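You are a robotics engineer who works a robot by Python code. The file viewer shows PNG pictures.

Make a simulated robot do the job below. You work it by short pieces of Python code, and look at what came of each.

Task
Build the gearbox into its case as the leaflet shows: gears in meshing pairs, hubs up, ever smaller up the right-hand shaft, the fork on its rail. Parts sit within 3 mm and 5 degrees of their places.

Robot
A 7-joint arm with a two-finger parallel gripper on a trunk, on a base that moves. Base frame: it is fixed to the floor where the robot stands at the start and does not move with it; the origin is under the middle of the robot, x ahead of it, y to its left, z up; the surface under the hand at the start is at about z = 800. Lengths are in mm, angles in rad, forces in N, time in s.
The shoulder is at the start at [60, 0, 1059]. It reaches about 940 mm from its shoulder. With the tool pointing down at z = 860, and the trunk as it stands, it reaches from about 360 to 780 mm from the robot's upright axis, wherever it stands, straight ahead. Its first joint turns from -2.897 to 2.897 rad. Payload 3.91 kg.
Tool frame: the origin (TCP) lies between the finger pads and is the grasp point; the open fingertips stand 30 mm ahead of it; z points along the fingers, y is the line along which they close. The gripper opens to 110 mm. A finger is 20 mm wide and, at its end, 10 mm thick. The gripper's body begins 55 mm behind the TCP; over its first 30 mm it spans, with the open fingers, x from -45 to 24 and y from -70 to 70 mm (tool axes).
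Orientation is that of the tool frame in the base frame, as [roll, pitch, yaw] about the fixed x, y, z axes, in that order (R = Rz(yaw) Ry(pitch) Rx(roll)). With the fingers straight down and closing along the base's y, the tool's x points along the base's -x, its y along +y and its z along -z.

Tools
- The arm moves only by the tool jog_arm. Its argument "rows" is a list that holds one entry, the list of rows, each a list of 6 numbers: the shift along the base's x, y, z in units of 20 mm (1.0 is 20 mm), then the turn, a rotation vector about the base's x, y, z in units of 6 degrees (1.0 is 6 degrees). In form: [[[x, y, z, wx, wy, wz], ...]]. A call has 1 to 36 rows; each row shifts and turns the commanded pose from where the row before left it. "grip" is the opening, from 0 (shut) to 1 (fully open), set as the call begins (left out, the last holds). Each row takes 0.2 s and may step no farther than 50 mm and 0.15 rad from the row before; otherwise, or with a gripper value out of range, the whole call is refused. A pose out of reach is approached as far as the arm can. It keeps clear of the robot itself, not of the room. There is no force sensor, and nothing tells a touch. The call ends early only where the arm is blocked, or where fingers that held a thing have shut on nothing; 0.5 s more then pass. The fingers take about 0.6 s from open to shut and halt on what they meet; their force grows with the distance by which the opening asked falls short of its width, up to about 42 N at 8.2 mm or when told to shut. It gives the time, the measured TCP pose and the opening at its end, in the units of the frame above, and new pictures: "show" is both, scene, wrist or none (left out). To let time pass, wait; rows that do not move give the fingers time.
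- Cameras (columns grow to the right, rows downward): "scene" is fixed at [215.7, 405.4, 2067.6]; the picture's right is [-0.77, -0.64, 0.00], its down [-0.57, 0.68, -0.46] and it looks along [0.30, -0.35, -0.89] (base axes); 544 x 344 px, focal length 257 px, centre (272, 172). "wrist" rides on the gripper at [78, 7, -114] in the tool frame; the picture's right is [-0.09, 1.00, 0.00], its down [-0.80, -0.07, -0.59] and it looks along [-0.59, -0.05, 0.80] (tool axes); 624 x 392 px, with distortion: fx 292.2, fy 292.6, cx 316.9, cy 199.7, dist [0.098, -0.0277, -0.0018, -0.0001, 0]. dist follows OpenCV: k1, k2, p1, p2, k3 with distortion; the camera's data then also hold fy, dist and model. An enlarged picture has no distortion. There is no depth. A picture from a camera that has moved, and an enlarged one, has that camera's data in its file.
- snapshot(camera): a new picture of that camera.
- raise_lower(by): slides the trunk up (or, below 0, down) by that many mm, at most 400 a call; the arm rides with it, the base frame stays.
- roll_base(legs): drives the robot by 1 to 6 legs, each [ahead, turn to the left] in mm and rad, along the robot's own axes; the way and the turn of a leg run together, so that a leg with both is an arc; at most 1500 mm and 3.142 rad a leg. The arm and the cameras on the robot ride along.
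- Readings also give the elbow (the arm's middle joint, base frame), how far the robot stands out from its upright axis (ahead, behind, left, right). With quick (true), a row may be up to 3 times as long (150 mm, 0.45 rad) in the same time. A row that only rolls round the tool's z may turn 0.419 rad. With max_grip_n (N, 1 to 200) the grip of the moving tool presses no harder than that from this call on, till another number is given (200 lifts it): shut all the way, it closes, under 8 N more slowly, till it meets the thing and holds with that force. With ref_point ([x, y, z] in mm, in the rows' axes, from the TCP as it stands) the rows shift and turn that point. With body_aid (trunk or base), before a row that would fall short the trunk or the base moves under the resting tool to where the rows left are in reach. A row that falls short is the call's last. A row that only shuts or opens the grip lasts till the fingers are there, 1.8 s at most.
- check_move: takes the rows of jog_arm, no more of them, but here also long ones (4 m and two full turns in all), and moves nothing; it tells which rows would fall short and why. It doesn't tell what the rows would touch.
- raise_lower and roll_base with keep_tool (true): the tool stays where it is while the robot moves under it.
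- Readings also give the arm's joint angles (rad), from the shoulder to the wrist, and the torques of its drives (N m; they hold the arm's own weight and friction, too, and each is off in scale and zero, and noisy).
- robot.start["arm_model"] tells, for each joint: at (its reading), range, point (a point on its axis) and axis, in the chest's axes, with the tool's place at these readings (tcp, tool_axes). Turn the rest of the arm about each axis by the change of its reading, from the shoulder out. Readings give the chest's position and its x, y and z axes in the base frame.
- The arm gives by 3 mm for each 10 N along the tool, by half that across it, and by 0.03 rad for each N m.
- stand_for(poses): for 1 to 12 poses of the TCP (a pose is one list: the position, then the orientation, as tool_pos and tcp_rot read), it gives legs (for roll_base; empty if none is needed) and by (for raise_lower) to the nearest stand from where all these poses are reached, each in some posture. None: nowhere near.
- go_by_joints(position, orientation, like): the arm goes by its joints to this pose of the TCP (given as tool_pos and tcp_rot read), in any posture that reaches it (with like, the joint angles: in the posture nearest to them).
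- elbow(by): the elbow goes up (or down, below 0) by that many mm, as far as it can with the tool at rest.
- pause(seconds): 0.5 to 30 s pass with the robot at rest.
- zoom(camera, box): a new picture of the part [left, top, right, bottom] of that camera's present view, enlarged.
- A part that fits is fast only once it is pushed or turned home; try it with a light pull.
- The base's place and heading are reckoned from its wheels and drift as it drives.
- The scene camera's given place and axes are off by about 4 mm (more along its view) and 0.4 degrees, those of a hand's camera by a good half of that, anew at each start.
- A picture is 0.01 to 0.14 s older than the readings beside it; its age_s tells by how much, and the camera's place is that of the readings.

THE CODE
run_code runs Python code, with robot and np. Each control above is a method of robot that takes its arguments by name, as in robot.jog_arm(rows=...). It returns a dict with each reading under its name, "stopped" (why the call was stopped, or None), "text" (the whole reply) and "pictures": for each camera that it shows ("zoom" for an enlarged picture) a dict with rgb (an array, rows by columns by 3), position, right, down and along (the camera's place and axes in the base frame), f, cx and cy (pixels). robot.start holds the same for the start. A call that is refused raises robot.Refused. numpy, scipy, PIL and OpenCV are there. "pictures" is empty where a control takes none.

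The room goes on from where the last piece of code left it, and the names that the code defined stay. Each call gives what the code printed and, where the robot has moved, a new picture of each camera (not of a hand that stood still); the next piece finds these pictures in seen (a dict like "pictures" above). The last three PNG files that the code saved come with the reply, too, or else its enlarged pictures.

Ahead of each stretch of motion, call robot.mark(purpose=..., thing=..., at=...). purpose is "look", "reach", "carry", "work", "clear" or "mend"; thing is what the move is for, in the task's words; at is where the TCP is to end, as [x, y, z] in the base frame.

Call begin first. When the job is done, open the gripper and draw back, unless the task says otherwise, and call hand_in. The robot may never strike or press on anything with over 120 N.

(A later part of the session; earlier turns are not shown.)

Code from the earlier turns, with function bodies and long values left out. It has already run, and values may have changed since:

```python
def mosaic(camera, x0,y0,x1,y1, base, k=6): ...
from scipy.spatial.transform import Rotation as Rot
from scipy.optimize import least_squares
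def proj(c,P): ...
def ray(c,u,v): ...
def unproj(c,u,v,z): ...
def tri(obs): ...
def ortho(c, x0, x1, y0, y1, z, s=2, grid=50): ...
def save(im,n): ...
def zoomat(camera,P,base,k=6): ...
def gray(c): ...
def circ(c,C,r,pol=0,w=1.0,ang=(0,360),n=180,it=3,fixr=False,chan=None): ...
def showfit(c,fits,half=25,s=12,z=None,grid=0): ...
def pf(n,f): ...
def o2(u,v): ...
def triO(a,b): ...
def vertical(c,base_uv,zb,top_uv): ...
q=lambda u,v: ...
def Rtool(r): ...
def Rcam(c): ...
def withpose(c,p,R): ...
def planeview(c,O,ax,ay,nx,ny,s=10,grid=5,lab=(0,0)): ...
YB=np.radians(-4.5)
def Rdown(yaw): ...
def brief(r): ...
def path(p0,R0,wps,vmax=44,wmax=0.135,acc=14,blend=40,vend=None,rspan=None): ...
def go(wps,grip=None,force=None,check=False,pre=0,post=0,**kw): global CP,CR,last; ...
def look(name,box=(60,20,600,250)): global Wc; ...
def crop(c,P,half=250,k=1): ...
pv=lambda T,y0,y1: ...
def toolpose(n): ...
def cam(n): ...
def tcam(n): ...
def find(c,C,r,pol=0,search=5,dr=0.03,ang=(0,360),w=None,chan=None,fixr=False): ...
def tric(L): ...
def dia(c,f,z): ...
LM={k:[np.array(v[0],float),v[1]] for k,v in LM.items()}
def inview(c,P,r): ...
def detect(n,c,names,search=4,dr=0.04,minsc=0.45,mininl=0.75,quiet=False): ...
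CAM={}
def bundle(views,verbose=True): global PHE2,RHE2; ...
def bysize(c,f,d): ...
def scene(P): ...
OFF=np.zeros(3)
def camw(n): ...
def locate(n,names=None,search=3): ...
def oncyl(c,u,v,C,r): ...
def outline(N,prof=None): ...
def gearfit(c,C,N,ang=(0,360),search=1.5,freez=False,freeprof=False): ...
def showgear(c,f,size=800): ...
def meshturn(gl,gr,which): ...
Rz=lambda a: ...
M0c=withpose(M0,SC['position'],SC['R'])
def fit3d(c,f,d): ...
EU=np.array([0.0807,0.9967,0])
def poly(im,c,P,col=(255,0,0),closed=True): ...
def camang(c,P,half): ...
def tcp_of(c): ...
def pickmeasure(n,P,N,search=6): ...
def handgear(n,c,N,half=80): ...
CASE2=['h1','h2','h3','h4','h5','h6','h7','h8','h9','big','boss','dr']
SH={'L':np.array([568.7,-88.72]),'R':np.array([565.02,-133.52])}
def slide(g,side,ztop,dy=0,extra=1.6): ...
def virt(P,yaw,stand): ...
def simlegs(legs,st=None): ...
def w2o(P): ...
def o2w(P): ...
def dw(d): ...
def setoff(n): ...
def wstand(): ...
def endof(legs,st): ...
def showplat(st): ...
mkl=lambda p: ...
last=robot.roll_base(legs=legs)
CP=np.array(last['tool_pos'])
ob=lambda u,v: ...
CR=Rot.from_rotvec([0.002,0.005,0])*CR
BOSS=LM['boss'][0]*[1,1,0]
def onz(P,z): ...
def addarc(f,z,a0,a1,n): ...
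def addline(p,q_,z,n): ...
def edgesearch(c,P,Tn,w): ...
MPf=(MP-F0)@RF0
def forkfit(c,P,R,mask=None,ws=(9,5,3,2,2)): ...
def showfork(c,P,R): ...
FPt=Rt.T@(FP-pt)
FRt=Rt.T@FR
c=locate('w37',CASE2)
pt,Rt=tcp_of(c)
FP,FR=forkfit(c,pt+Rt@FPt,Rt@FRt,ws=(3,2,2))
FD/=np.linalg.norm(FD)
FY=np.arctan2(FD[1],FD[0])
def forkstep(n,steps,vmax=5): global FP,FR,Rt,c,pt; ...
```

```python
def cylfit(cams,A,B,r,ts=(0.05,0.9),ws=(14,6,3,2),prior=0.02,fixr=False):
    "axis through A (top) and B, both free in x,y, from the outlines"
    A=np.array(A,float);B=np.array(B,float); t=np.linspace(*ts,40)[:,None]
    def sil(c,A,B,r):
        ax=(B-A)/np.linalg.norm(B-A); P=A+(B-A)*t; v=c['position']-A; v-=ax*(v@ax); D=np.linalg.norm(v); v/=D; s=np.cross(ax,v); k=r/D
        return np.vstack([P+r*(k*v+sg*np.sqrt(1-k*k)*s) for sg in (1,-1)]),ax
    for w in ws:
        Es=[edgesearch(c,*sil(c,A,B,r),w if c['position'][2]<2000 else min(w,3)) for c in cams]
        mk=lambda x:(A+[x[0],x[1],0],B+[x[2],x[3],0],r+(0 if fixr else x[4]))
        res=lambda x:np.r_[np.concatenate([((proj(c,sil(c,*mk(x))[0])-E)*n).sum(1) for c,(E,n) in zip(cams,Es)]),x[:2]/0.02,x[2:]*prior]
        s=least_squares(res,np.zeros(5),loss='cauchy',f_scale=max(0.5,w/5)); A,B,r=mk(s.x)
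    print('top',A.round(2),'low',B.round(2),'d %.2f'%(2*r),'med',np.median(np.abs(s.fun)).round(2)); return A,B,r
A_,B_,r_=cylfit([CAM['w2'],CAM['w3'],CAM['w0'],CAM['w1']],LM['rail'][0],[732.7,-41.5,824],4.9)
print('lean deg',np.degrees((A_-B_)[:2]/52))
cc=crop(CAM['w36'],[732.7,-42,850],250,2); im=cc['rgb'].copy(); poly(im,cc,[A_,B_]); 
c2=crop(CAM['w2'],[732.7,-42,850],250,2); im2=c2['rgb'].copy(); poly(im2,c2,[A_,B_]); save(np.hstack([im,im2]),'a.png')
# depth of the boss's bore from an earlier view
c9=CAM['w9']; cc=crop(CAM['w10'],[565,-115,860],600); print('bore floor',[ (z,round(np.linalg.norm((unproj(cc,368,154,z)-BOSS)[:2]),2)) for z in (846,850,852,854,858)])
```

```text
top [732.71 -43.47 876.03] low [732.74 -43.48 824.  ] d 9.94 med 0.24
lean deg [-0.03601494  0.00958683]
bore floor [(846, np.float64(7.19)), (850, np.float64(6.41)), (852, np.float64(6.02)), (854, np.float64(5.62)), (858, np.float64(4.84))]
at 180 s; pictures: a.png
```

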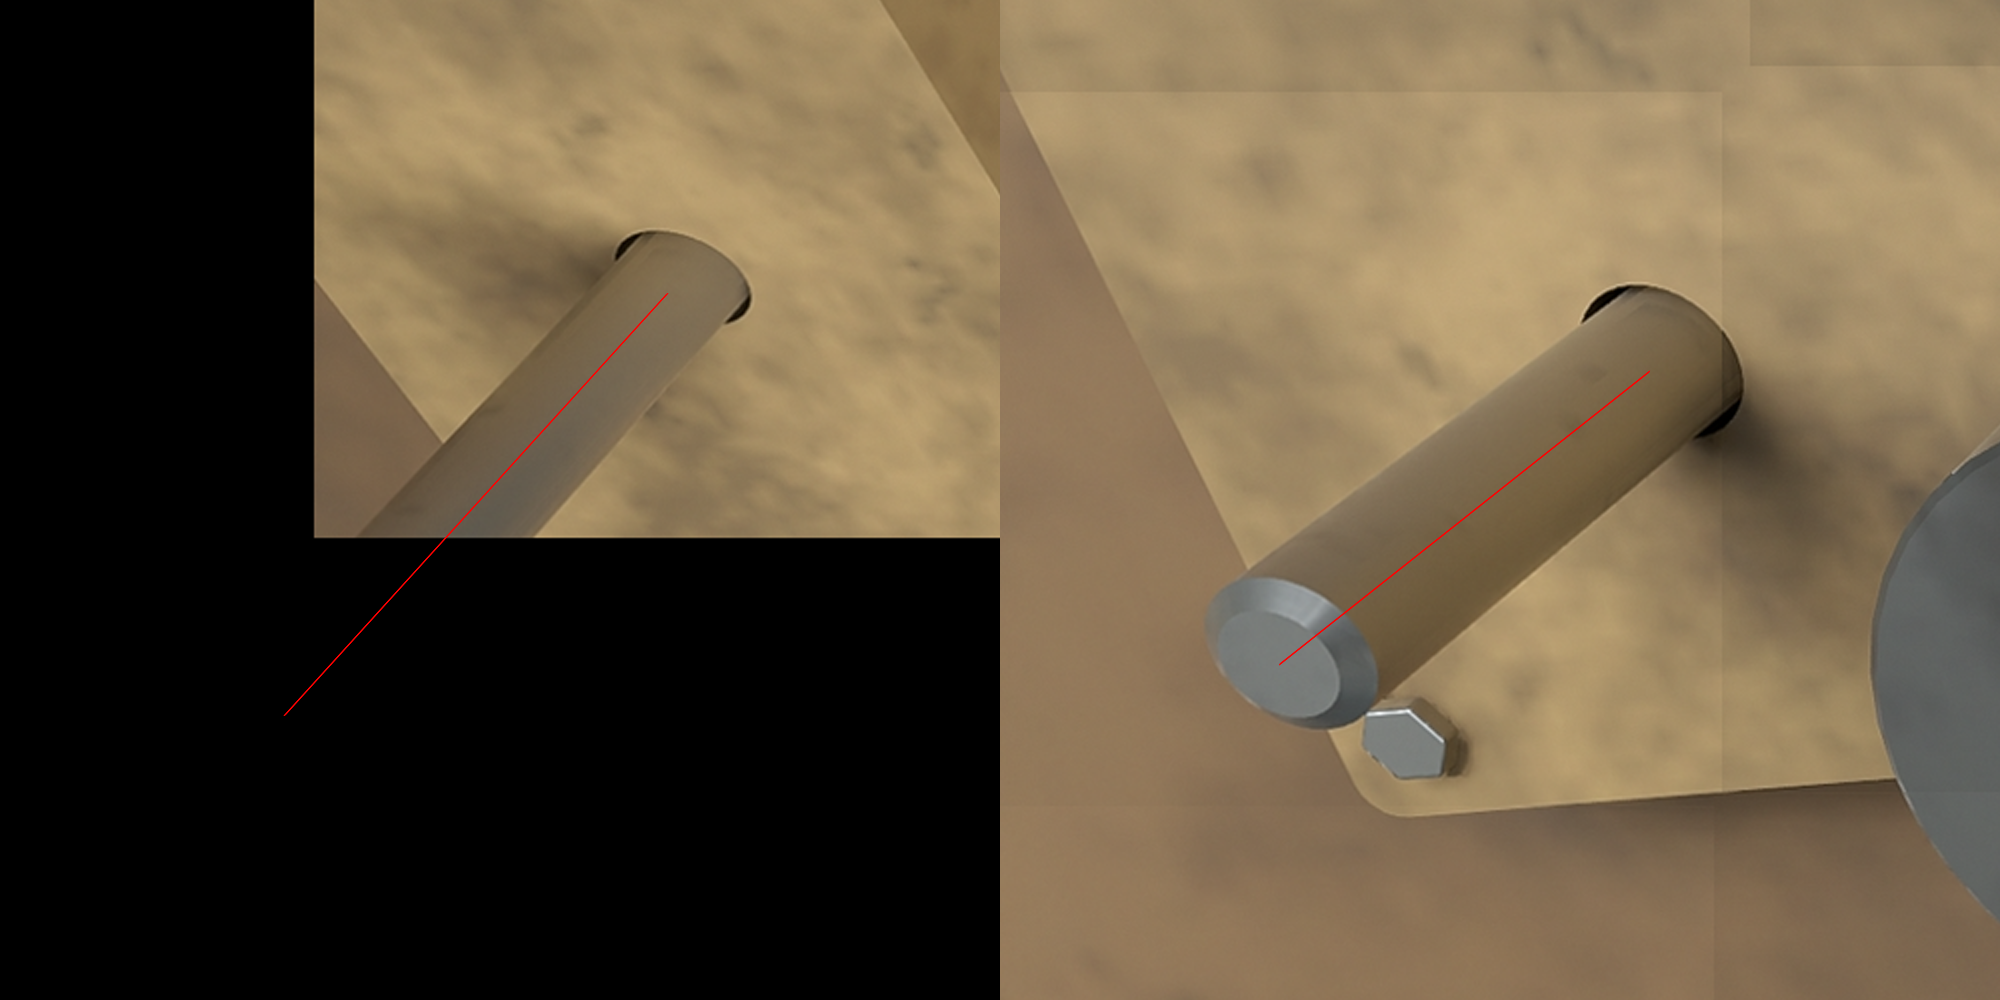

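```python
robot.mark(purpose='clear',thing='fork',at=[CP[0],CP[1],962])
go([([CP[0],CP[1],962],None)],grip=24,vend=20,pre=1)
T_=w2o([732.7,-43.5,886])+[0.3,0.8,0]
RP=Rdown(YB+np.pi/2-OFF[2]); CR=Rot.from_rotvec([0.006,0,0])*CR
robot.mark(purpose='reach',thing='rail',at=T_.round(1).tolist())
go([([CP[0],CP[1],995],None),(T_+[-20,-8,100],RP),(T_+[0,0,50],None),(T_,None,20)],blend=[16,35,20],grip=28)
look('w41',(160,0,480,240)); c=camw('w41'); pt,Rt=tcp_of(c)
ft=find(c,LM['rail'][0],3.5,search=5); P=bysize(c,ft,7.0); print('top',P,ft['C'],'tcp',pt,Rt[:,2])
save(crop(c,[732.7,-43.5,860],450)['rgb'],'a.png')
```

```text
{'stopped': None, 'clock': 181.6, 'tool_pos': [526.6, -127.3, 962.7], 'tcp_rot': [3.141, 0.009, -1.638], 'width': 23.8, 'joint angles': [-0.99, 0.407, 0.229, 1.986, -0.126, 0.756, -0.499], 'joint torques': [0.56, -16.63, 1.67, -5.93, 0.03, 0.03, -0.11], 'robot x, y, heading': [187.3, -461.7, -0.286], 'chest position': [185.3, -463.7, 1060.5], 'elbow': [383.5, -352.9, 1396.7]}
4 rows; cmd [ 525.38 -126.62  962.  ] err [ 1.22 -0.68  0.7 ] roterr [ 0.009  -0.      0.0049]
{'stopped': None, 'clock': 184.4, 'tool_pos': [742.4, -38.7, 886.4], 'tcp_rot': [-3.139, -0.002, -1.638], 'width': 28.1, 'joint angles': [-0.918, 1.019, 0.19, 1.07, -0.19, 1.065, -0.679], 'joint torques': [0.58, -26.56, 1.38, -6.82, -0.07, -0.11, -0.07], 'robot x, y, heading': [187.3, -461.7, -0.286], 'chest position': [185.3, -463.6, 1060.5], 'elbow': [513.9, -271.6, 1228.3]}
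12 rows; cmd [742.31 -38.34 886.  ] err [ 0.09 -0.36  0.4 ] roterr [-0.0022 -0.0025 -0.0019]
cam in tool [  76.83    6.18 -112.66] [ 0.001  -0.0013 -0.0017]
top [733.90063986 -43.6438517  876.02727855] [733.90045913 -43.64497216 876.02909345] tcp [733.72080576 -42.68672645 885.73160187] [ 0.00358156 -0.00241991 -0.99999066]
at 184 s; pictures: scene, wrist, a.png
```

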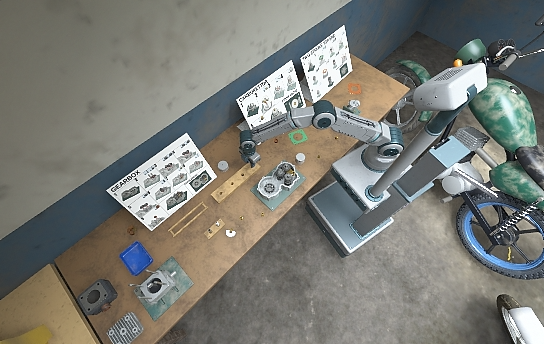

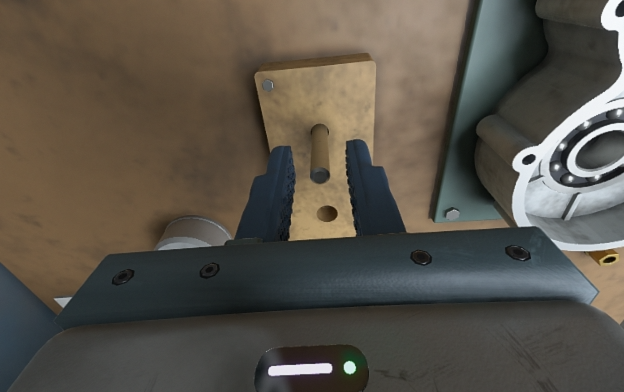

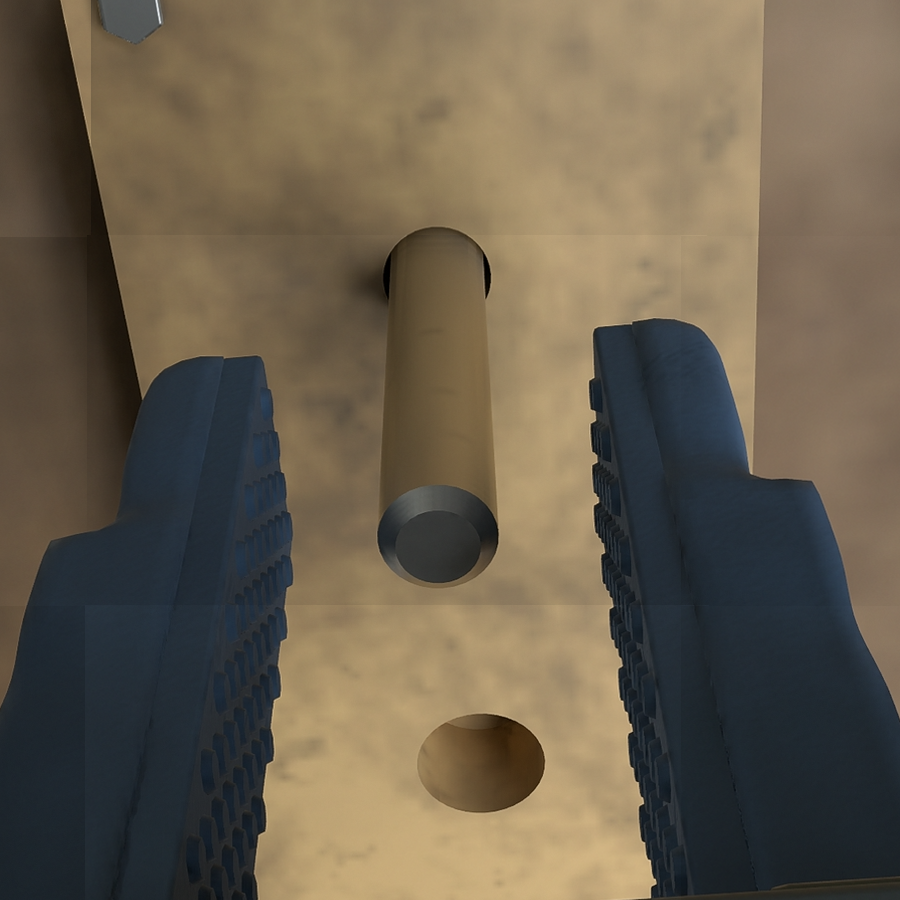

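```python
go([],grip=0,pre=1)
assert 7<last['width']<11.5
T_=w2o(BOSS+[0,0,936])
robot.mark(purpose='carry',thing='rail',at=T_.round(1).tolist())
go([(CP+[0,0,140],None),([T_[0],T_[1],1035],None),([T_[0],T_[1],997],None,18)],blend=[70,18])
look('w42',(60,0,520,240)); c=locate('w42',CASE2); pt,Rt=tcp_of(c)
ft=find(c,pt+[0,-1,-9.7],3.5,search=3); P=bysize(c,ft,7.0); print('top',P,P-pt)
cc=crop(c,[515,-129.5,940],400,2); save(cc['rgb'],'a.png')
s=scene([515,-129.5,920]); ss=crop(s,[515,-129.5,920],110,5); save(ss['rgb'],'b.png')
```

```text
{'stopped': None, 'clock': 184.9, 'tool_pos': [741.6, -39.5, 886.3], 'tcp_rot': [-3.139, -0.002, -1.638], 'width': 8.4, 'joint angles': [-0.918, 1.018, 0.19, 1.075, -0.19, 1.063, -0.679], 'joint torques': [0.97, -25.93, 1.97, -7.07, -0.03, 0.05, -0.08], 'robot x, y, heading': [187.3, -461.7, -0.286], 'chest position': [185.3, -463.6, 1060.5], 'elbow': [513.9, -271.6, 1228.3]}
1 rows; cmd [742.31 -38.34 886.  ] err [-0.71 -1.16  0.3 ] roterr [-0.0022 -0.0025 -0.0019]
{'stopped': None, 'clock': 187.9, 'tool_pos': [526.6, -128.0, 997.5], 'tcp_rot': [-3.139, -0.002, -1.638], 'width': 8.4, 'joint angles': [-0.977, 0.349, 0.244, 1.951, -0.117, 0.853, -0.506], 'joint torques': [0.79, -16.03, 0.95, -6.29, -0.07, -0.1, -0.09], 'robot x, y, heading': [187.3, -461.7, -0.286], 'chest position': [184.8, -462.3, 1059.1], 'elbow': [364.1, -365.0, 1403.6]}
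13 rows; cmd [ 525.62 -128.    997.  ] err [ 0.98 -0.    0.5 ] roterr [-0.0022 -0.0025 -0.0019]
cam in tool [  75.53    9.07 -113.47] [ 0.0005 -0.0001 -0.0036]
w42 h1(0.02,0.01 d6.30 s0.89 i1.00) h2(-0.04,0.02 d6.32 s0.91 i1.00) h3(0.01,0.00 d6.30 s0.84 i1.00) h4(0.03,0.00 d6.32 s0.81 i1.00) h5(-0.02,-0.05 d6.30 s0.80 i1.00) h6(-0.03,0.01 d6.29 s0.82 i1.00) xh9(-0.09,-1.06 d6.34 s0.01 i0.46) xbig(-0.18,0.21 d52.20 s0.17 i0.49) xboss(-0.17,-0.19 d19.33 s0.19 i0.70) xdr(-0.62,0.35 d23.80 s0.09 i0.40)
pose corr [-0.77 -1.37 -0.59  0.38 -0.28 -0.71] res px {'h1': 0.1, 'h2': 0.3, 'h3': 0.1, 'h4': 0.2, 'h5': 0.3, 'h6': 0.2} 
TCP [ 514.63 -129.72  996.65] tool z [ 0.0035 -0.0026 -1.    ]
top [ 514.91634905 -130.36256243  987.41771725] [ 0.28278248 -0.64143347 -9.23646997]
at 188 s; pictures: scene, wrist, a.png, b.png
```

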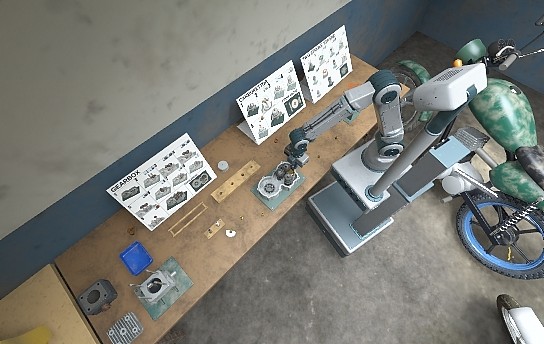

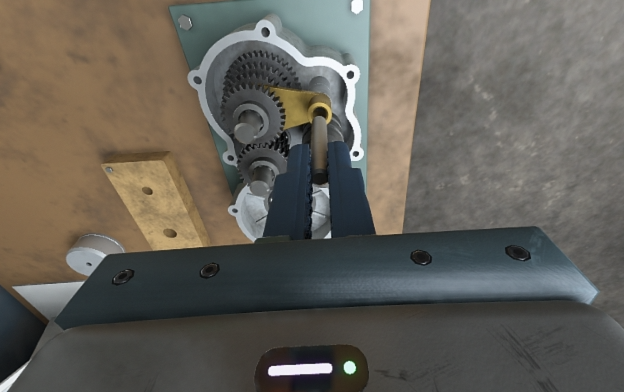

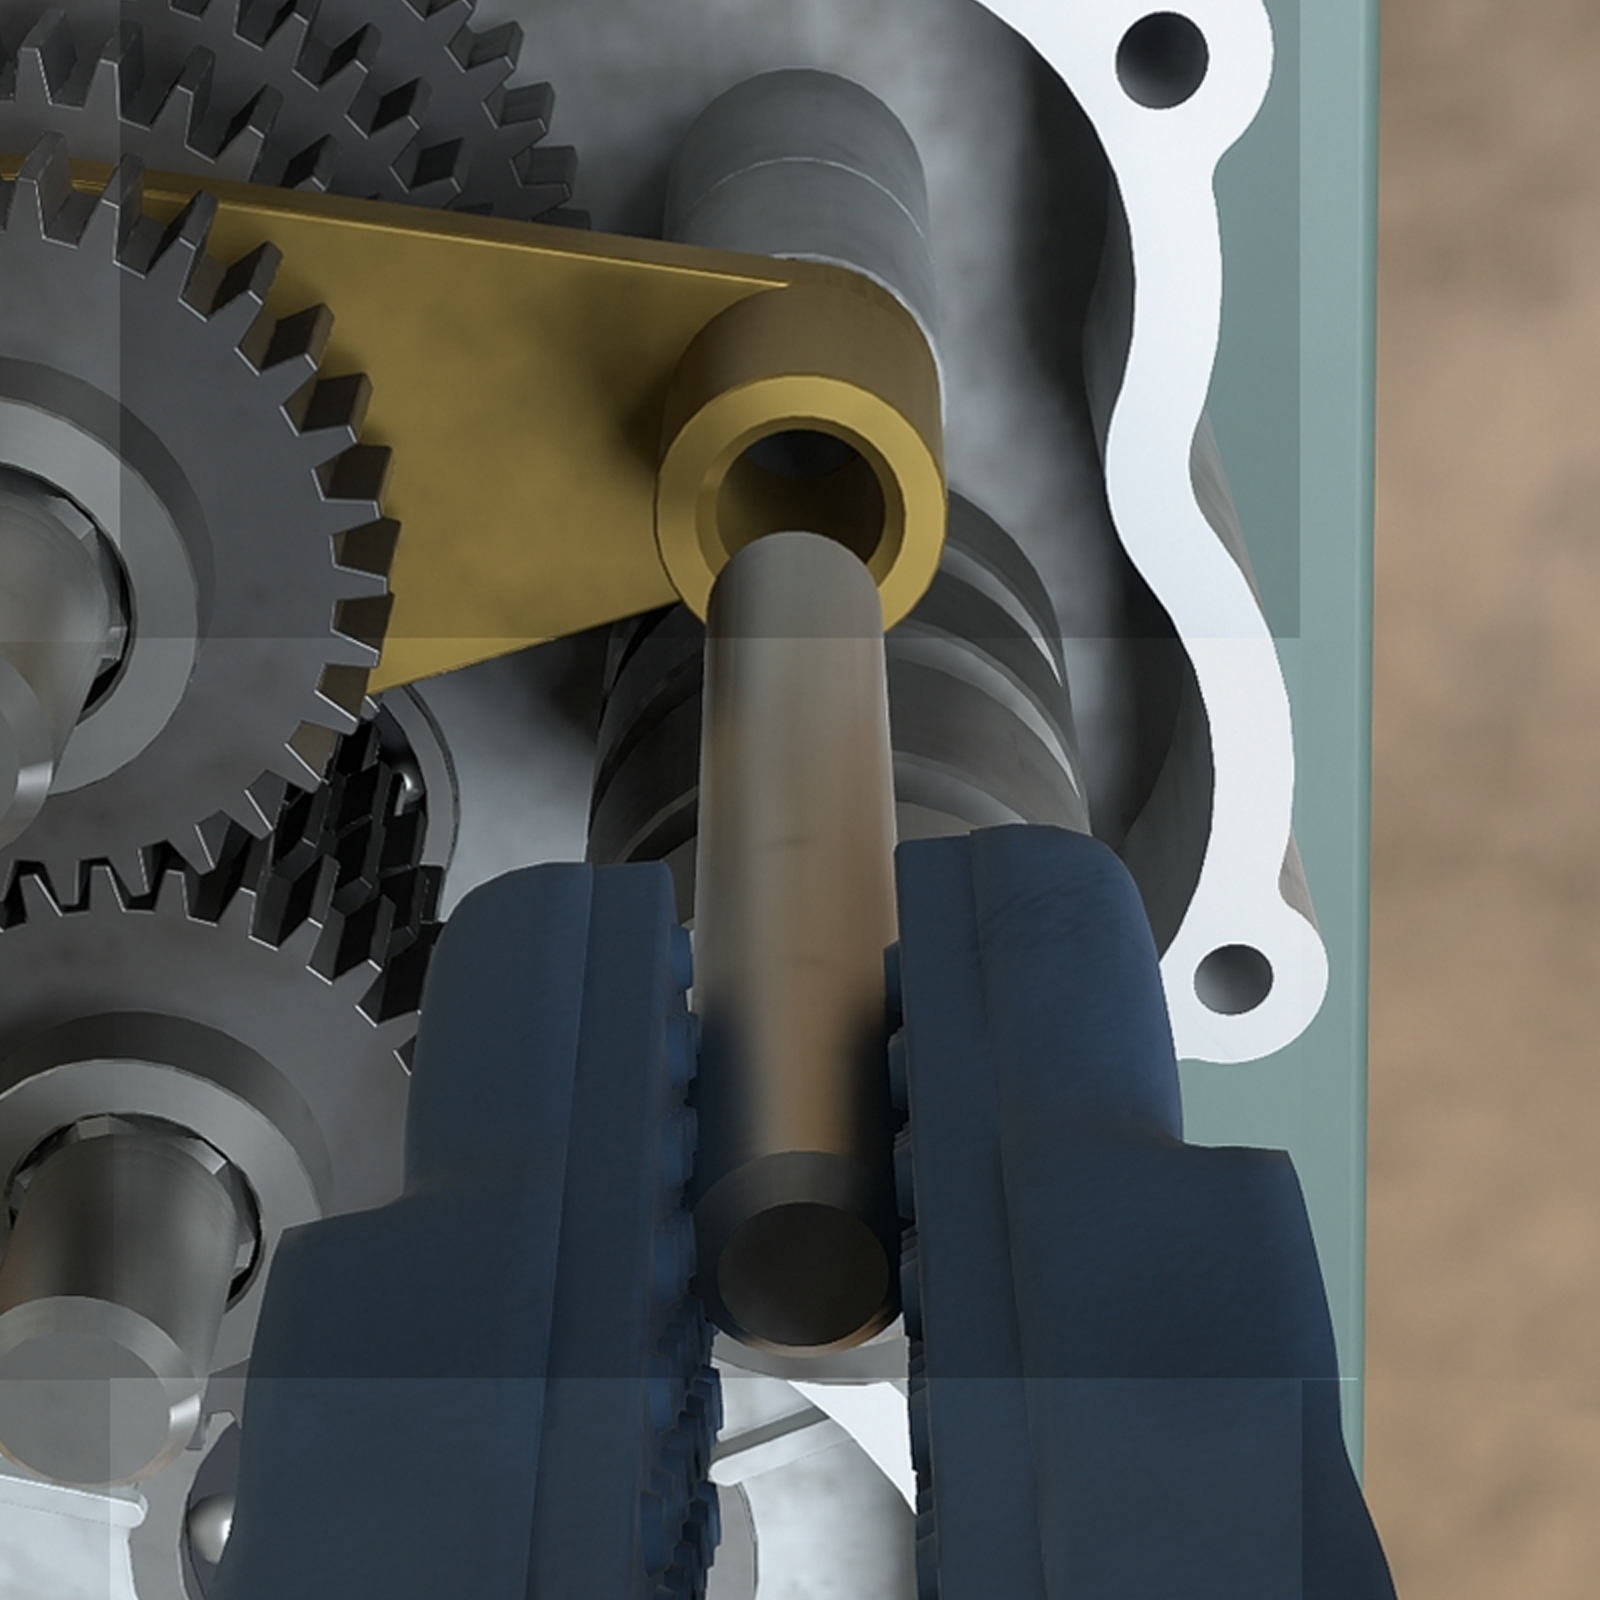

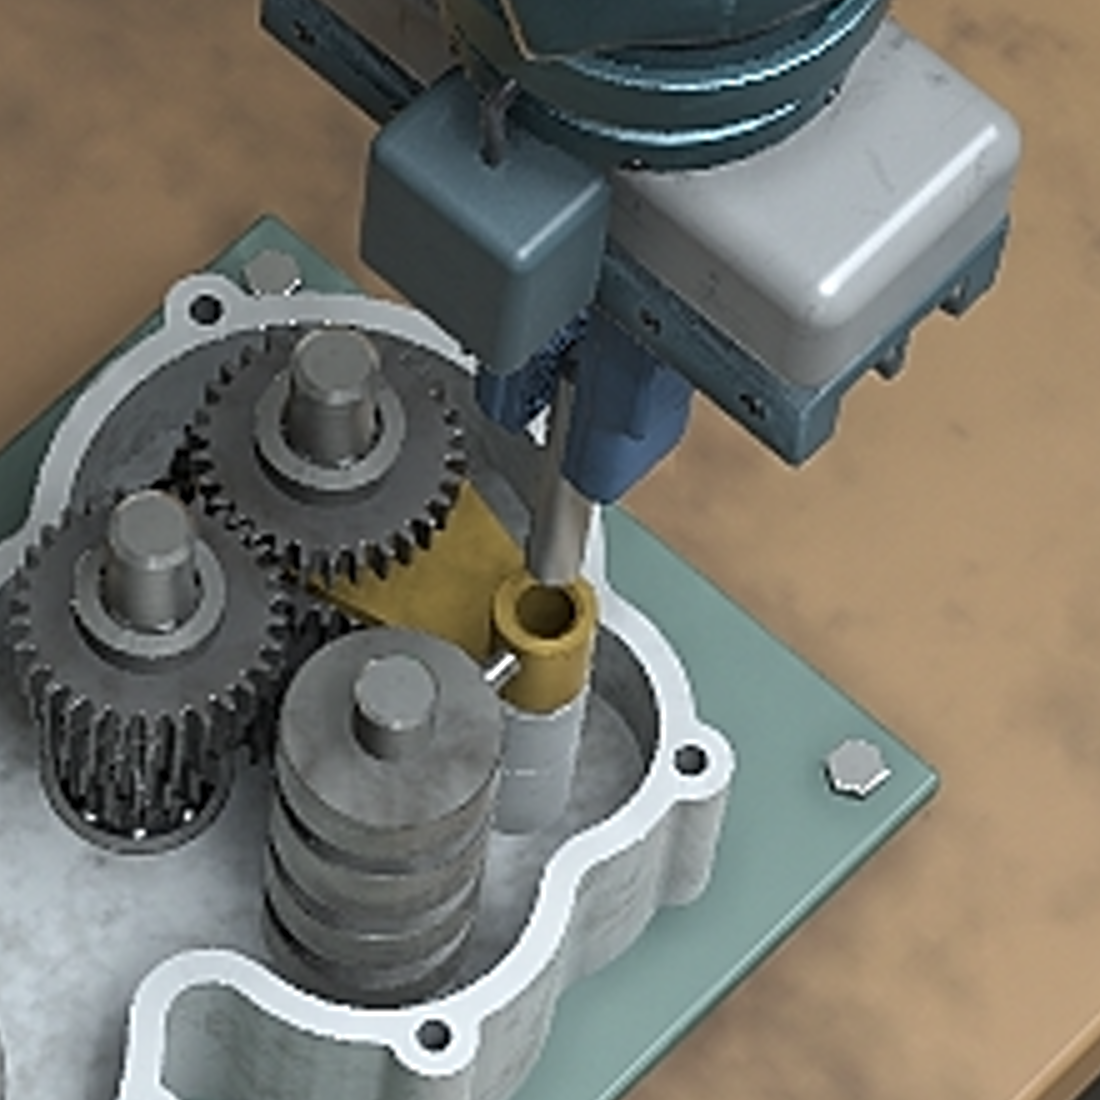

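```python
FP,FR=forkfit(c,FP,FR,mask=(MPf[:,0]<22)&(MPf[:,1]<3)|((MPf[:,1]<-14)&(MPf[:,0]<35)),ws=(5,3,2,2))
fsl=find(c,[515,-129.6,900.4],6.41,0,search=1,dr=0.01,ang=(150,390)); pf('sleeve',fsl)
zb=oncyl(cc,797,532,P,5)[2]; print('foot z if upright',zb,P[2]-zb)
fl=find(c,[P[0],P[1],zb],5,0,search=1.5,dr=0.02,ang=(180,350)); pf('foot',fl); print('by size',bysize(c,fl,9.97))
fl=find(c,[P[0],P[1],zb],4.98,0,search=1.5,dr=0.005,ang=(180,350),fixr=True)
for L in (66.5,68.5,70.5): print(L,unproj(c,*proj(c,fl['C']),P[2]-L))
# scene view: sleeve as the local reference
f0=find(s,[515,-129.6,900.4],9,0,search=1.5,dr=0.02); pf('scene sleeve',f0)
print('scene foot',tri([(c,*proj(c,fl['C'])),(ss,555,560)]),'scene sleeve',tri([(c,*proj(c,fsl['C'])),(ss,547,610)]))
print(fit3d(c,ft,7.0))
save(np.hstack([showfit(c,[fl],15,25),showfit(c,[fsl],15,25)]),'a.png')
```

```text
fork foot [ 514.65 -129.68  878.08] rpy deg [ 0.5   0.76 -4.82] med px 0.01 tips z 877.45 877.17 slot [ 564.47 -133.88  877.41]
sleeve [ 514.93 -129.88  900.4 ] d=12.81 med=0.007 inl=1.00
foot z if upright 917.1184495829209 70.29926766967321
foot [ 515.22 -130.47  917.12] d=10.00 med=0.007 inl=1.00
by size [ 515.17854007 -130.6960049   917.68870594]
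66.5 [ 514.9648974  -131.99286123  920.91771725]
68.5 [ 515.09556104 -131.20539417  918.91771725]
70.5 [ 515.22622467 -130.41792711  916.91771725]
scene sleeve [ 514.72 -129.96  900.4 ] d=17.79 med=0.160 inl=0.89
scene foot (array([ 515.04020451, -130.43340013,  916.81669517]), [0.2, 0.2]) scene sleeve (array([ 514.68293419, -129.78012372,  899.89286465]), [0.29, 0.29])
(array([ 514.89, -130.52,  987.67]), array([-0.26,  0.47]))
at 188 s; pictures: a.png
```

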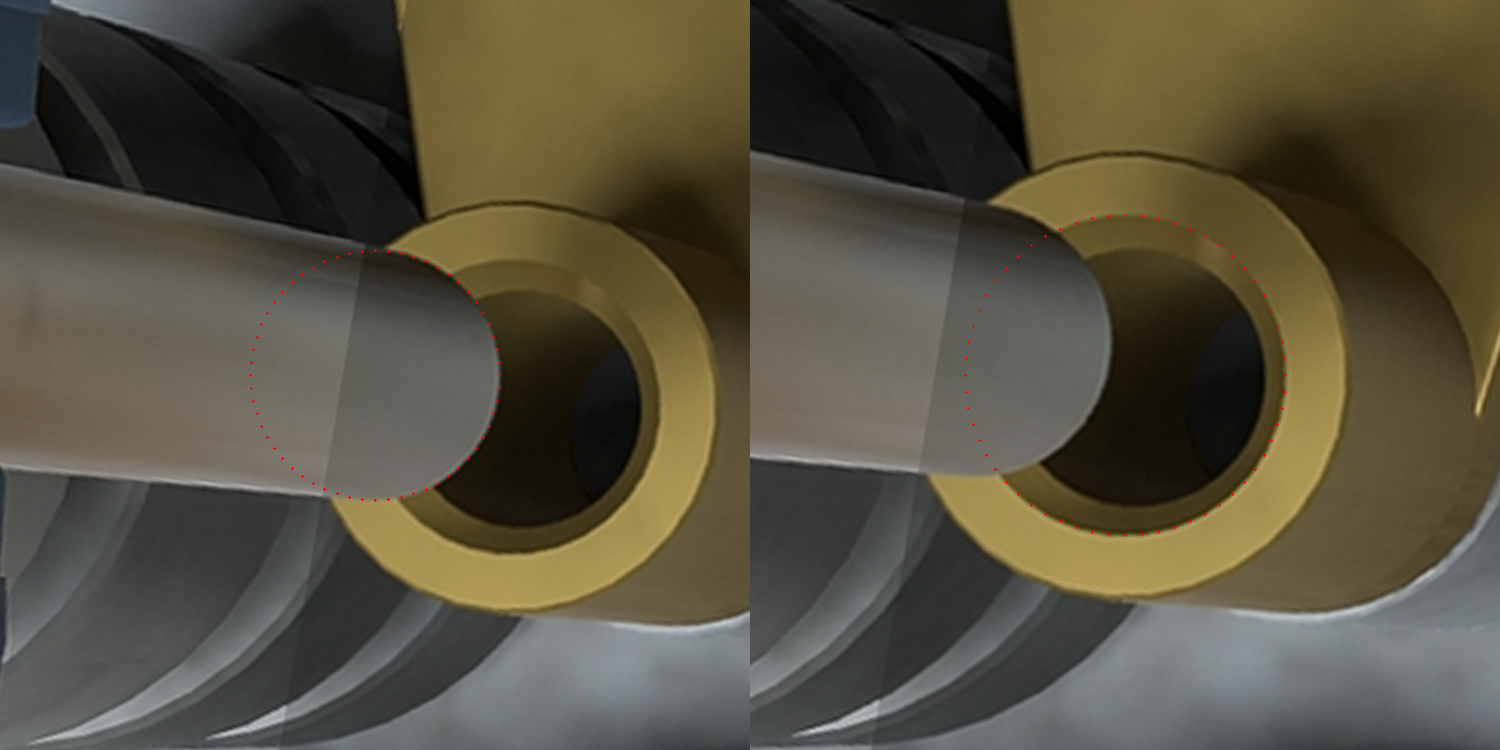

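```python
robot.mark(purpose='carry',thing='rail',at=T_.round(1).tolist())
d=dw([0.0,0.85,0])
go([(CP+d+[0,0,-9],None),(CP+d+[0,0,-62.5],None)],vmax=6.5,blend=3)
look('w43',(20,0,520,240)); c=locate('w43',CASE2); pt,Rt=tcp_of(c)
ft=find(c,pt+[0,-0.6,-9.3],3.5,search=6,dr=0.06); P=bysize(c,ft,7.0); print('top',P,P-pt)
save(crop(c,[525,-130,900],650)['rgb'],'a.png')
```

```text
{'stopped': None, 'clock': 190.2, 'tool_pos': [526.1, -126.8, 938.6], 'tcp_rot': [-3.137, -0.002, -1.638], 'width': 8.4, 'joint angles': [-0.995, 0.454, 0.229, 1.997, -0.161, 0.705, -0.466], 'joint torques': [0.31, -13.7, 0.86, -3.84, -0.18, -0.14, -0.04], 'robot x, y, heading': [187.3, -461.7, -0.286], 'chest position': [184.5, -462.7, 1059.4], 'elbow': [392.4, -344.5, 1385.6]}
10 rows; cmd [ 525.61 -127.15  934.5 ] err [0.49 0.35 4.1 ] roterr [-0.0023 -0.0045 -0.0019]
cam in tool [  76.61    7.07 -112.88] [-0.0008 -0.0016 -0.0037]
w43 xh1(0.03,0.02 d6.34 s0.39 i0.75) h2(-0.01,0.00 d6.32 s0.91 i1.00) h3(0.02,0.01 d6.31 s0.83 i1.00) h4(0.00,-0.00 d6.32 s0.77 i1.00) h5(-0.01,-0.02 d6.32 s0.78 i1.00) xh9(0.09,0.59 d6.35 s0.02 i0.57) xboss(0.23,0.11 d20.27 s0.24 i0.58) xdr(0.96,-0.74 d24.39 s0.09 i0.43)
pose corr [-1.04 -1.05 -0.52  0.1   0.12 -1.16] res px {'h2': 0.1, 'h3': 0.2, 'h4': 0.0, 'h5': 0.1} 
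TCP [ 514.78 -128.8   937.52] tool z [ 0.0045 -0.0023 -1.    ]
top [ 515.08456611 -129.45162096  928.35965559] [ 0.30416243 -0.64924833 -9.16523743]
at 190 s; pictures: scene, wrist, a.png
```

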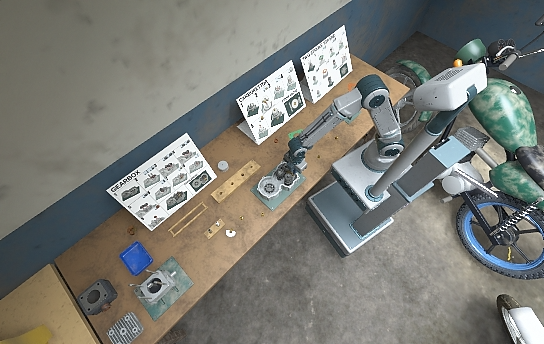

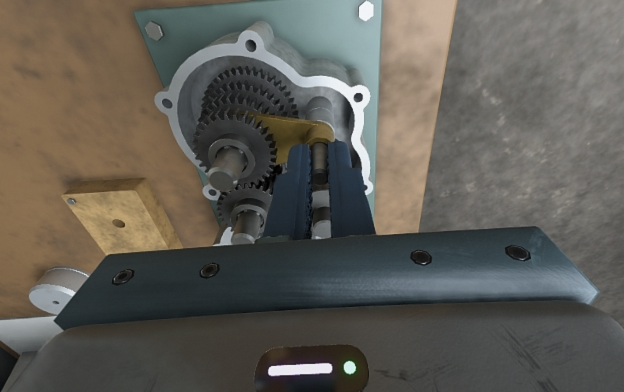

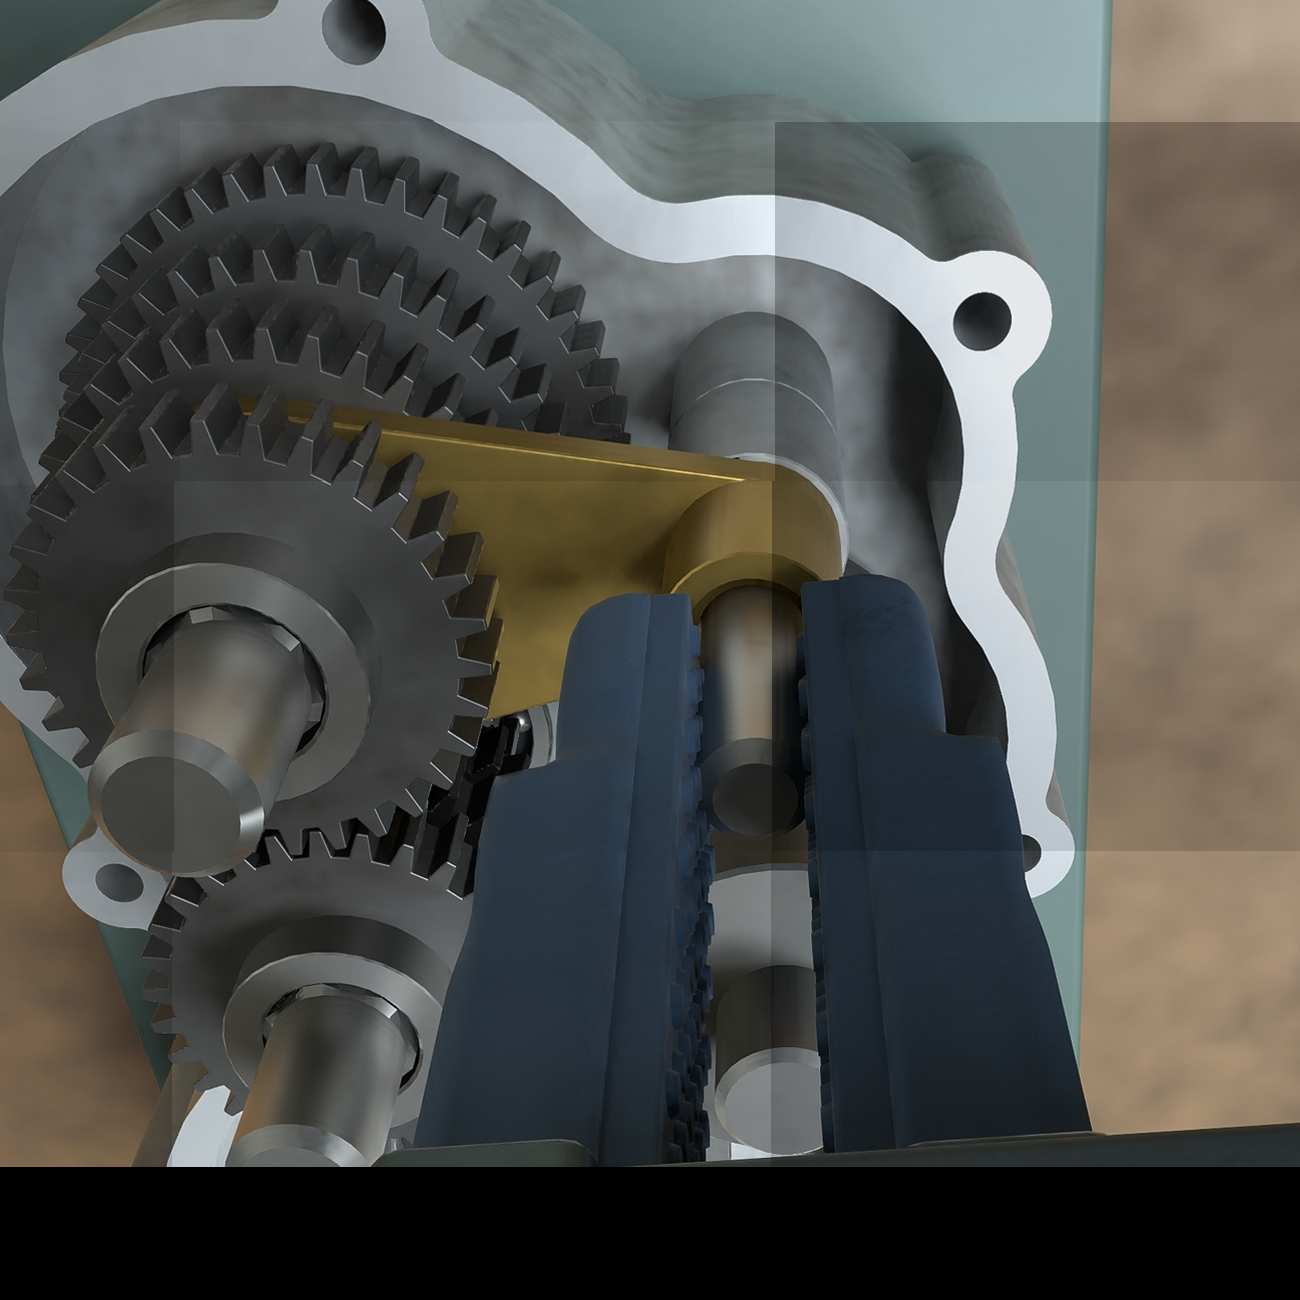

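```python
f=find(M0c,[745,-272,812],8,1,search=6,dr=0.08); pf('spacer',f); SP=f['C']
robot.mark(purpose='clear',thing='rail',at=[CP[0],CP[1],968])
go([([CP[0],CP[1],968],None)],grip=34,vend=20,pre=1)
T_=w2o([SP[0],SP[1],832.5])
robot.mark(purpose='reach',thing='spacer',at=T_.round(1).tolist())
go([([CP[0],CP[1],995],None),(T_+[-40,25,135],None),(T_+[0,0,70],None),(T_+[0,0,20],None,24)],blend=[13,40,25])
look('w44',(160,20,480,240)); c=camw('w44'); pt,Rt=tcp_of(c); print(pt)
save(ortho(c,round(SP[0])-25,round(SP[0])+25,round(SP[1])-25,round(SP[1])+25,812,s=20,grid=5),'a.png')
```

```text
spacer [ 746.49 -272.54  812.  ] d=15.91 med=0.192 inl=1.00
{'stopped': None, 'clock': 191.6, 'tool_pos': [525.3, -128.2, 970.3], 'tcp_rot': [-3.137, 0.0, -1.638], 'width': 34.4, 'joint angles': [-0.979, 0.396, 0.244, 1.977, -0.14, 0.78, -0.485], 'joint torques': [0.93, -15.31, 1.46, -6.2, -0.08, 0.01, -0.1], 'robot x, y, heading': [187.3, -461.7, -0.286], 'chest position': [184.8, -462.3, 1059.1], 'elbow': [376.6, -356.6, 1396.7]}
4 rows; cmd [ 525.61 -127.15  968.  ] err [-0.31 -1.05  2.3 ] roterr [-0.0003 -0.0046 -0.0019]
{'stopped': None, 'clock': 194.4, 'tool_pos': [760.9, -268.6, 852.9], 'tcp_rot': [-3.14, -0.002, -1.638], 'width': 34.4, 'joint angles': [-0.579, 0.806, 0.138, 1.625, -0.154, 0.719, -1.002], 'joint torques': [1.1, -22.99, 1.44, -5.53, -0.03, -0.07, -0.09], 'robot x, y, heading': [187.3, -461.7, -0.286], 'chest position': [185.3, -462.8, 1060.0], 'elbow': [529.5, -388.3, 1297.3]}
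12 rows; cmd [ 758.83 -267.98  852.5 ] err [ 2.07 -0.62  0.4 ] roterr [-0.0021 -0.0015 -0.0019]
cam in tool [  77.09    7.17 -112.86] [-0.001  -0.0021 -0.0019]
[ 748.61140923 -272.87328959  852.33939674]
at 194 s; pictures: scene, wrist, a.png
```

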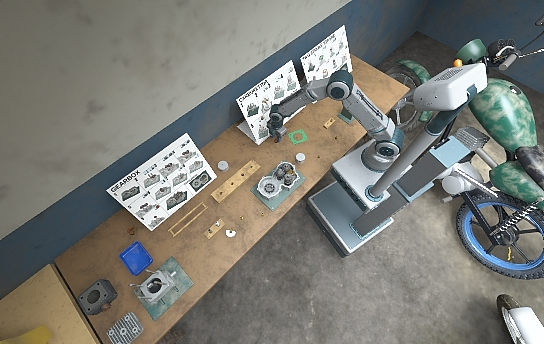

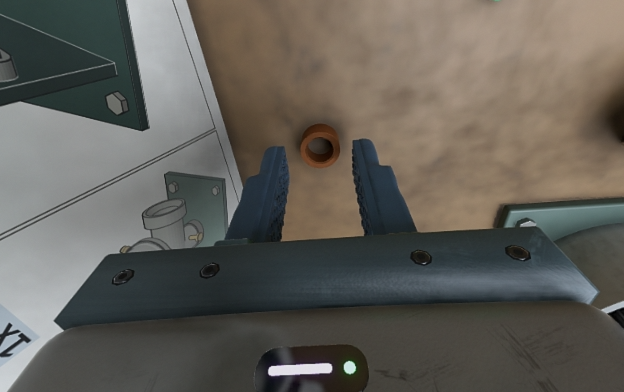

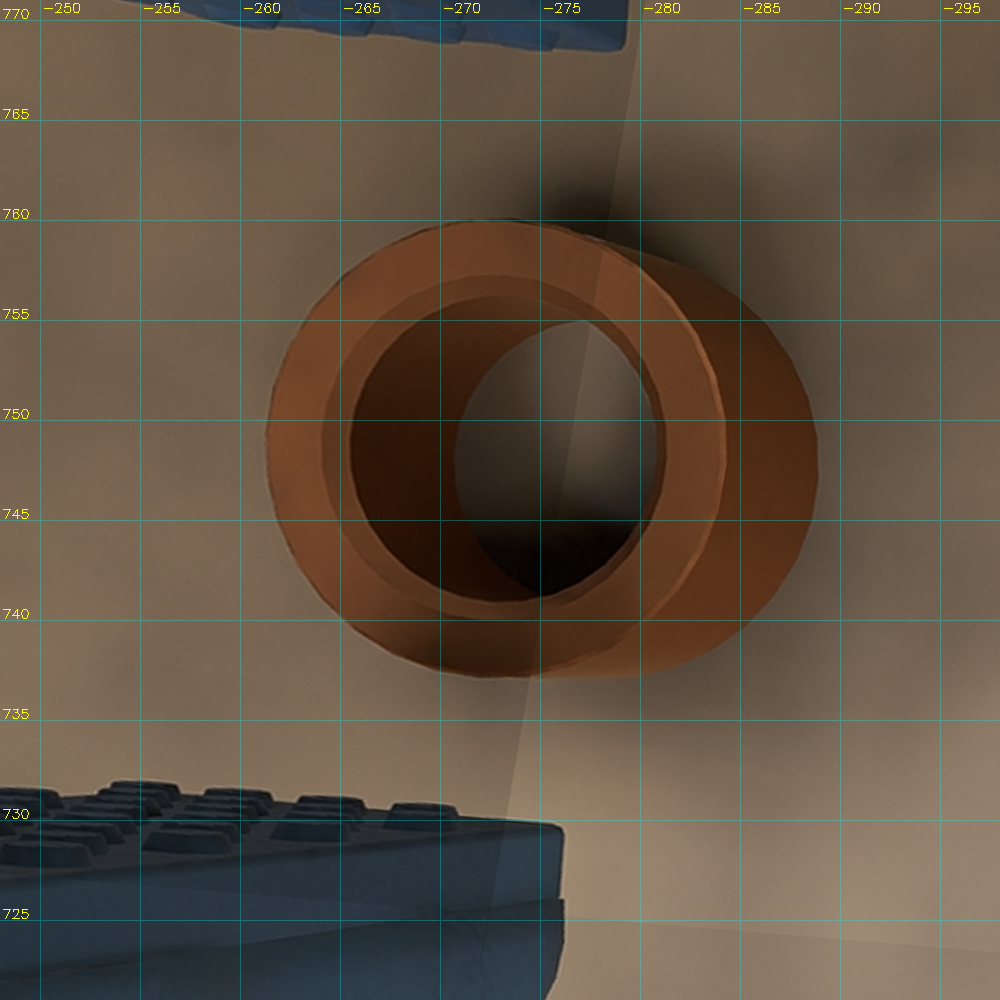

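```python
fi=find(c,[748.6,-273,811],7.68,1,search=1,dr=0.02,ang=(-30,200)); pf('bore',fi); DI=2*fi['r']
go([(CP+[0,0,-19.7],None)],vmax=10)
go([],grip=0,pre=1)
assert 20<last['width']<25
T_=w2o([*SH['R'],934.4])+[0.5,0.3,0]
robot.mark(purpose='carry',thing='spacer',at=T_.round(1).tolist())
go([(CP+[0,0,80],None),([T_[0]+45,T_[1]-32,998],None),([T_[0],T_[1],995],None),([T_[0],T_[1],965],None,18)],blend=[40,40,18])
look('w45',(60,0,560,240)); c=locate('w45',CASE2); pt,Rt=tcp_of(c)
fi=find(c,pt-[0,0,21.6],7.68,0,search=2,dr=0.02); pf('bore',fi); print(bysize(c,fi,DI),fit3d(c,fi,DI))
gR=gearfit(c,[*SH['R'],894.8],30,ang=(190,350),search=0.9)
save(crop(c,[555,-130,920],650)['rgb'],'a.png'); save(showfit(c,[fi],18,20),'b.png')
```

```text
bore [ 748.66 -272.63  811.  ] d=15.41 med=0.006 inl=1.00
{'stopped': None, 'clock': 195.3, 'tool_pos': [759.5, -268.8, 833.1], 'tcp_rot': [-3.14, -0.002, -1.638], 'width': 34.4, 'joint angles': [-0.581, 0.843, 0.133, 1.621, -0.159, 0.686, -0.997], 'joint torques': [0.41, -23.16, 1.18, -5.27, -0.12, -0.07, -0.07], 'robot x, y, heading': [187.3, -461.7, -0.286], 'chest position': [185.4, -462.8, 1060.0], 'elbow': [534.8, -386.7, 1282.7]}
3 rows; cmd [ 758.83 -267.98  832.8 ] err [ 0.67 -0.82  0.3 ] roterr [-0.0021 -0.0015 -0.0019]
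{'stopped': None, 'clock': 195.9, 'tool_pos': [759.6, -268.7, 833.4], 'tcp_rot': [-3.14, -0.002, -1.638], 'width': 21.7, 'joint angles': [-0.581, 0.843, 0.133, 1.621, -0.161, 0.686, -0.997], 'joint torques': [0.75, -22.33, 1.36, -5.13, -0.08, -0.05, -0.07], 'robot x, y, heading': [187.3, -461.7, -0.286], 'chest position': [185.2, -462.8, 1060.0], 'elbow': [534.8, -386.7, 1282.7]}
1 rows; cmd [ 758.83 -267.98  832.8 ] err [ 0.77 -0.72  0.6 ] roterr [-0.0021 -0.0015 -0.0019]
{'stopped': None, 'clock': 198.9, 'tool_pos': [576.3, -131.3, 965.7], 'tcp_rot': [-3.14, -0.002, -1.638], 'width': 21.7, 'joint angles': [-0.923, 0.468, 0.215, 1.874, -0.136, 0.813, -0.581], 'joint torques': [1.07, -17.13, 1.47, -5.92, 0.02, -0.09, -0.11], 'robot x, y, heading': [187.3, -461.7, -0.286], 'chest position': [185.2, -462.8, 1060.4], 'elbow': [404.3, -351.3, 1382.9]}
12 rows; cmd [ 576.13 -131.    965.  ] err [ 0.17 -0.3   0.7 ] roterr [-0.0021 -0.0015 -0.0019]
cam in tool [  77.41    7.46 -111.96] [-0.0008 -0.0023 -0.0042]
w45 xh1(-0.26,-0.18 d5.73 s0.34 i0.64) h2(-0.01,-0.00 d6.31 s0.90 i1.00) h3(0.01,0.01 d6.33 s0.91 i1.00) h4(0.00,-0.01 d6.31 s0.81 i1.00) xh5(-0.11,-0.58 d5.81 s0.00 i0.51) xh6(-0.71,-0.33 d5.58 s0.01 i0.52) xh9(-0.41,-0.24 d5.56 s0.35 i0.66) xbig(-0.01,-0.12 d51.78 s0.36 i0.80) xboss(0.02,0.02 d19.89 s0.20 i0.54) xdr(0.76,0.06 d25.75 s0.11 i0.46)
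pose corr [-0.25 -0.58 -0.7  -0.76 -0.34 -0.9 ] res px {'h2': 0.1, 'h3': 0.2, 'h4': 0.1} 
TCP [ 565.5  -133.95  963.94] tool z [ 0.002  -0.0025 -1.    ]
bore [ 565.86 -133.96  942.34] d=15.39 med=0.018 inl=0.97
[ 565.87783792 -133.88174638  942.19858015] (array([ 565.87, -133.95,  942.32]), array([0.13, 0.18]))
gear 30 [ 564.93 -133.55  894.8 ] phase deg 10.41 score 0.80
at 199 s; pictures: scene, wrist, a.png, b.png
```

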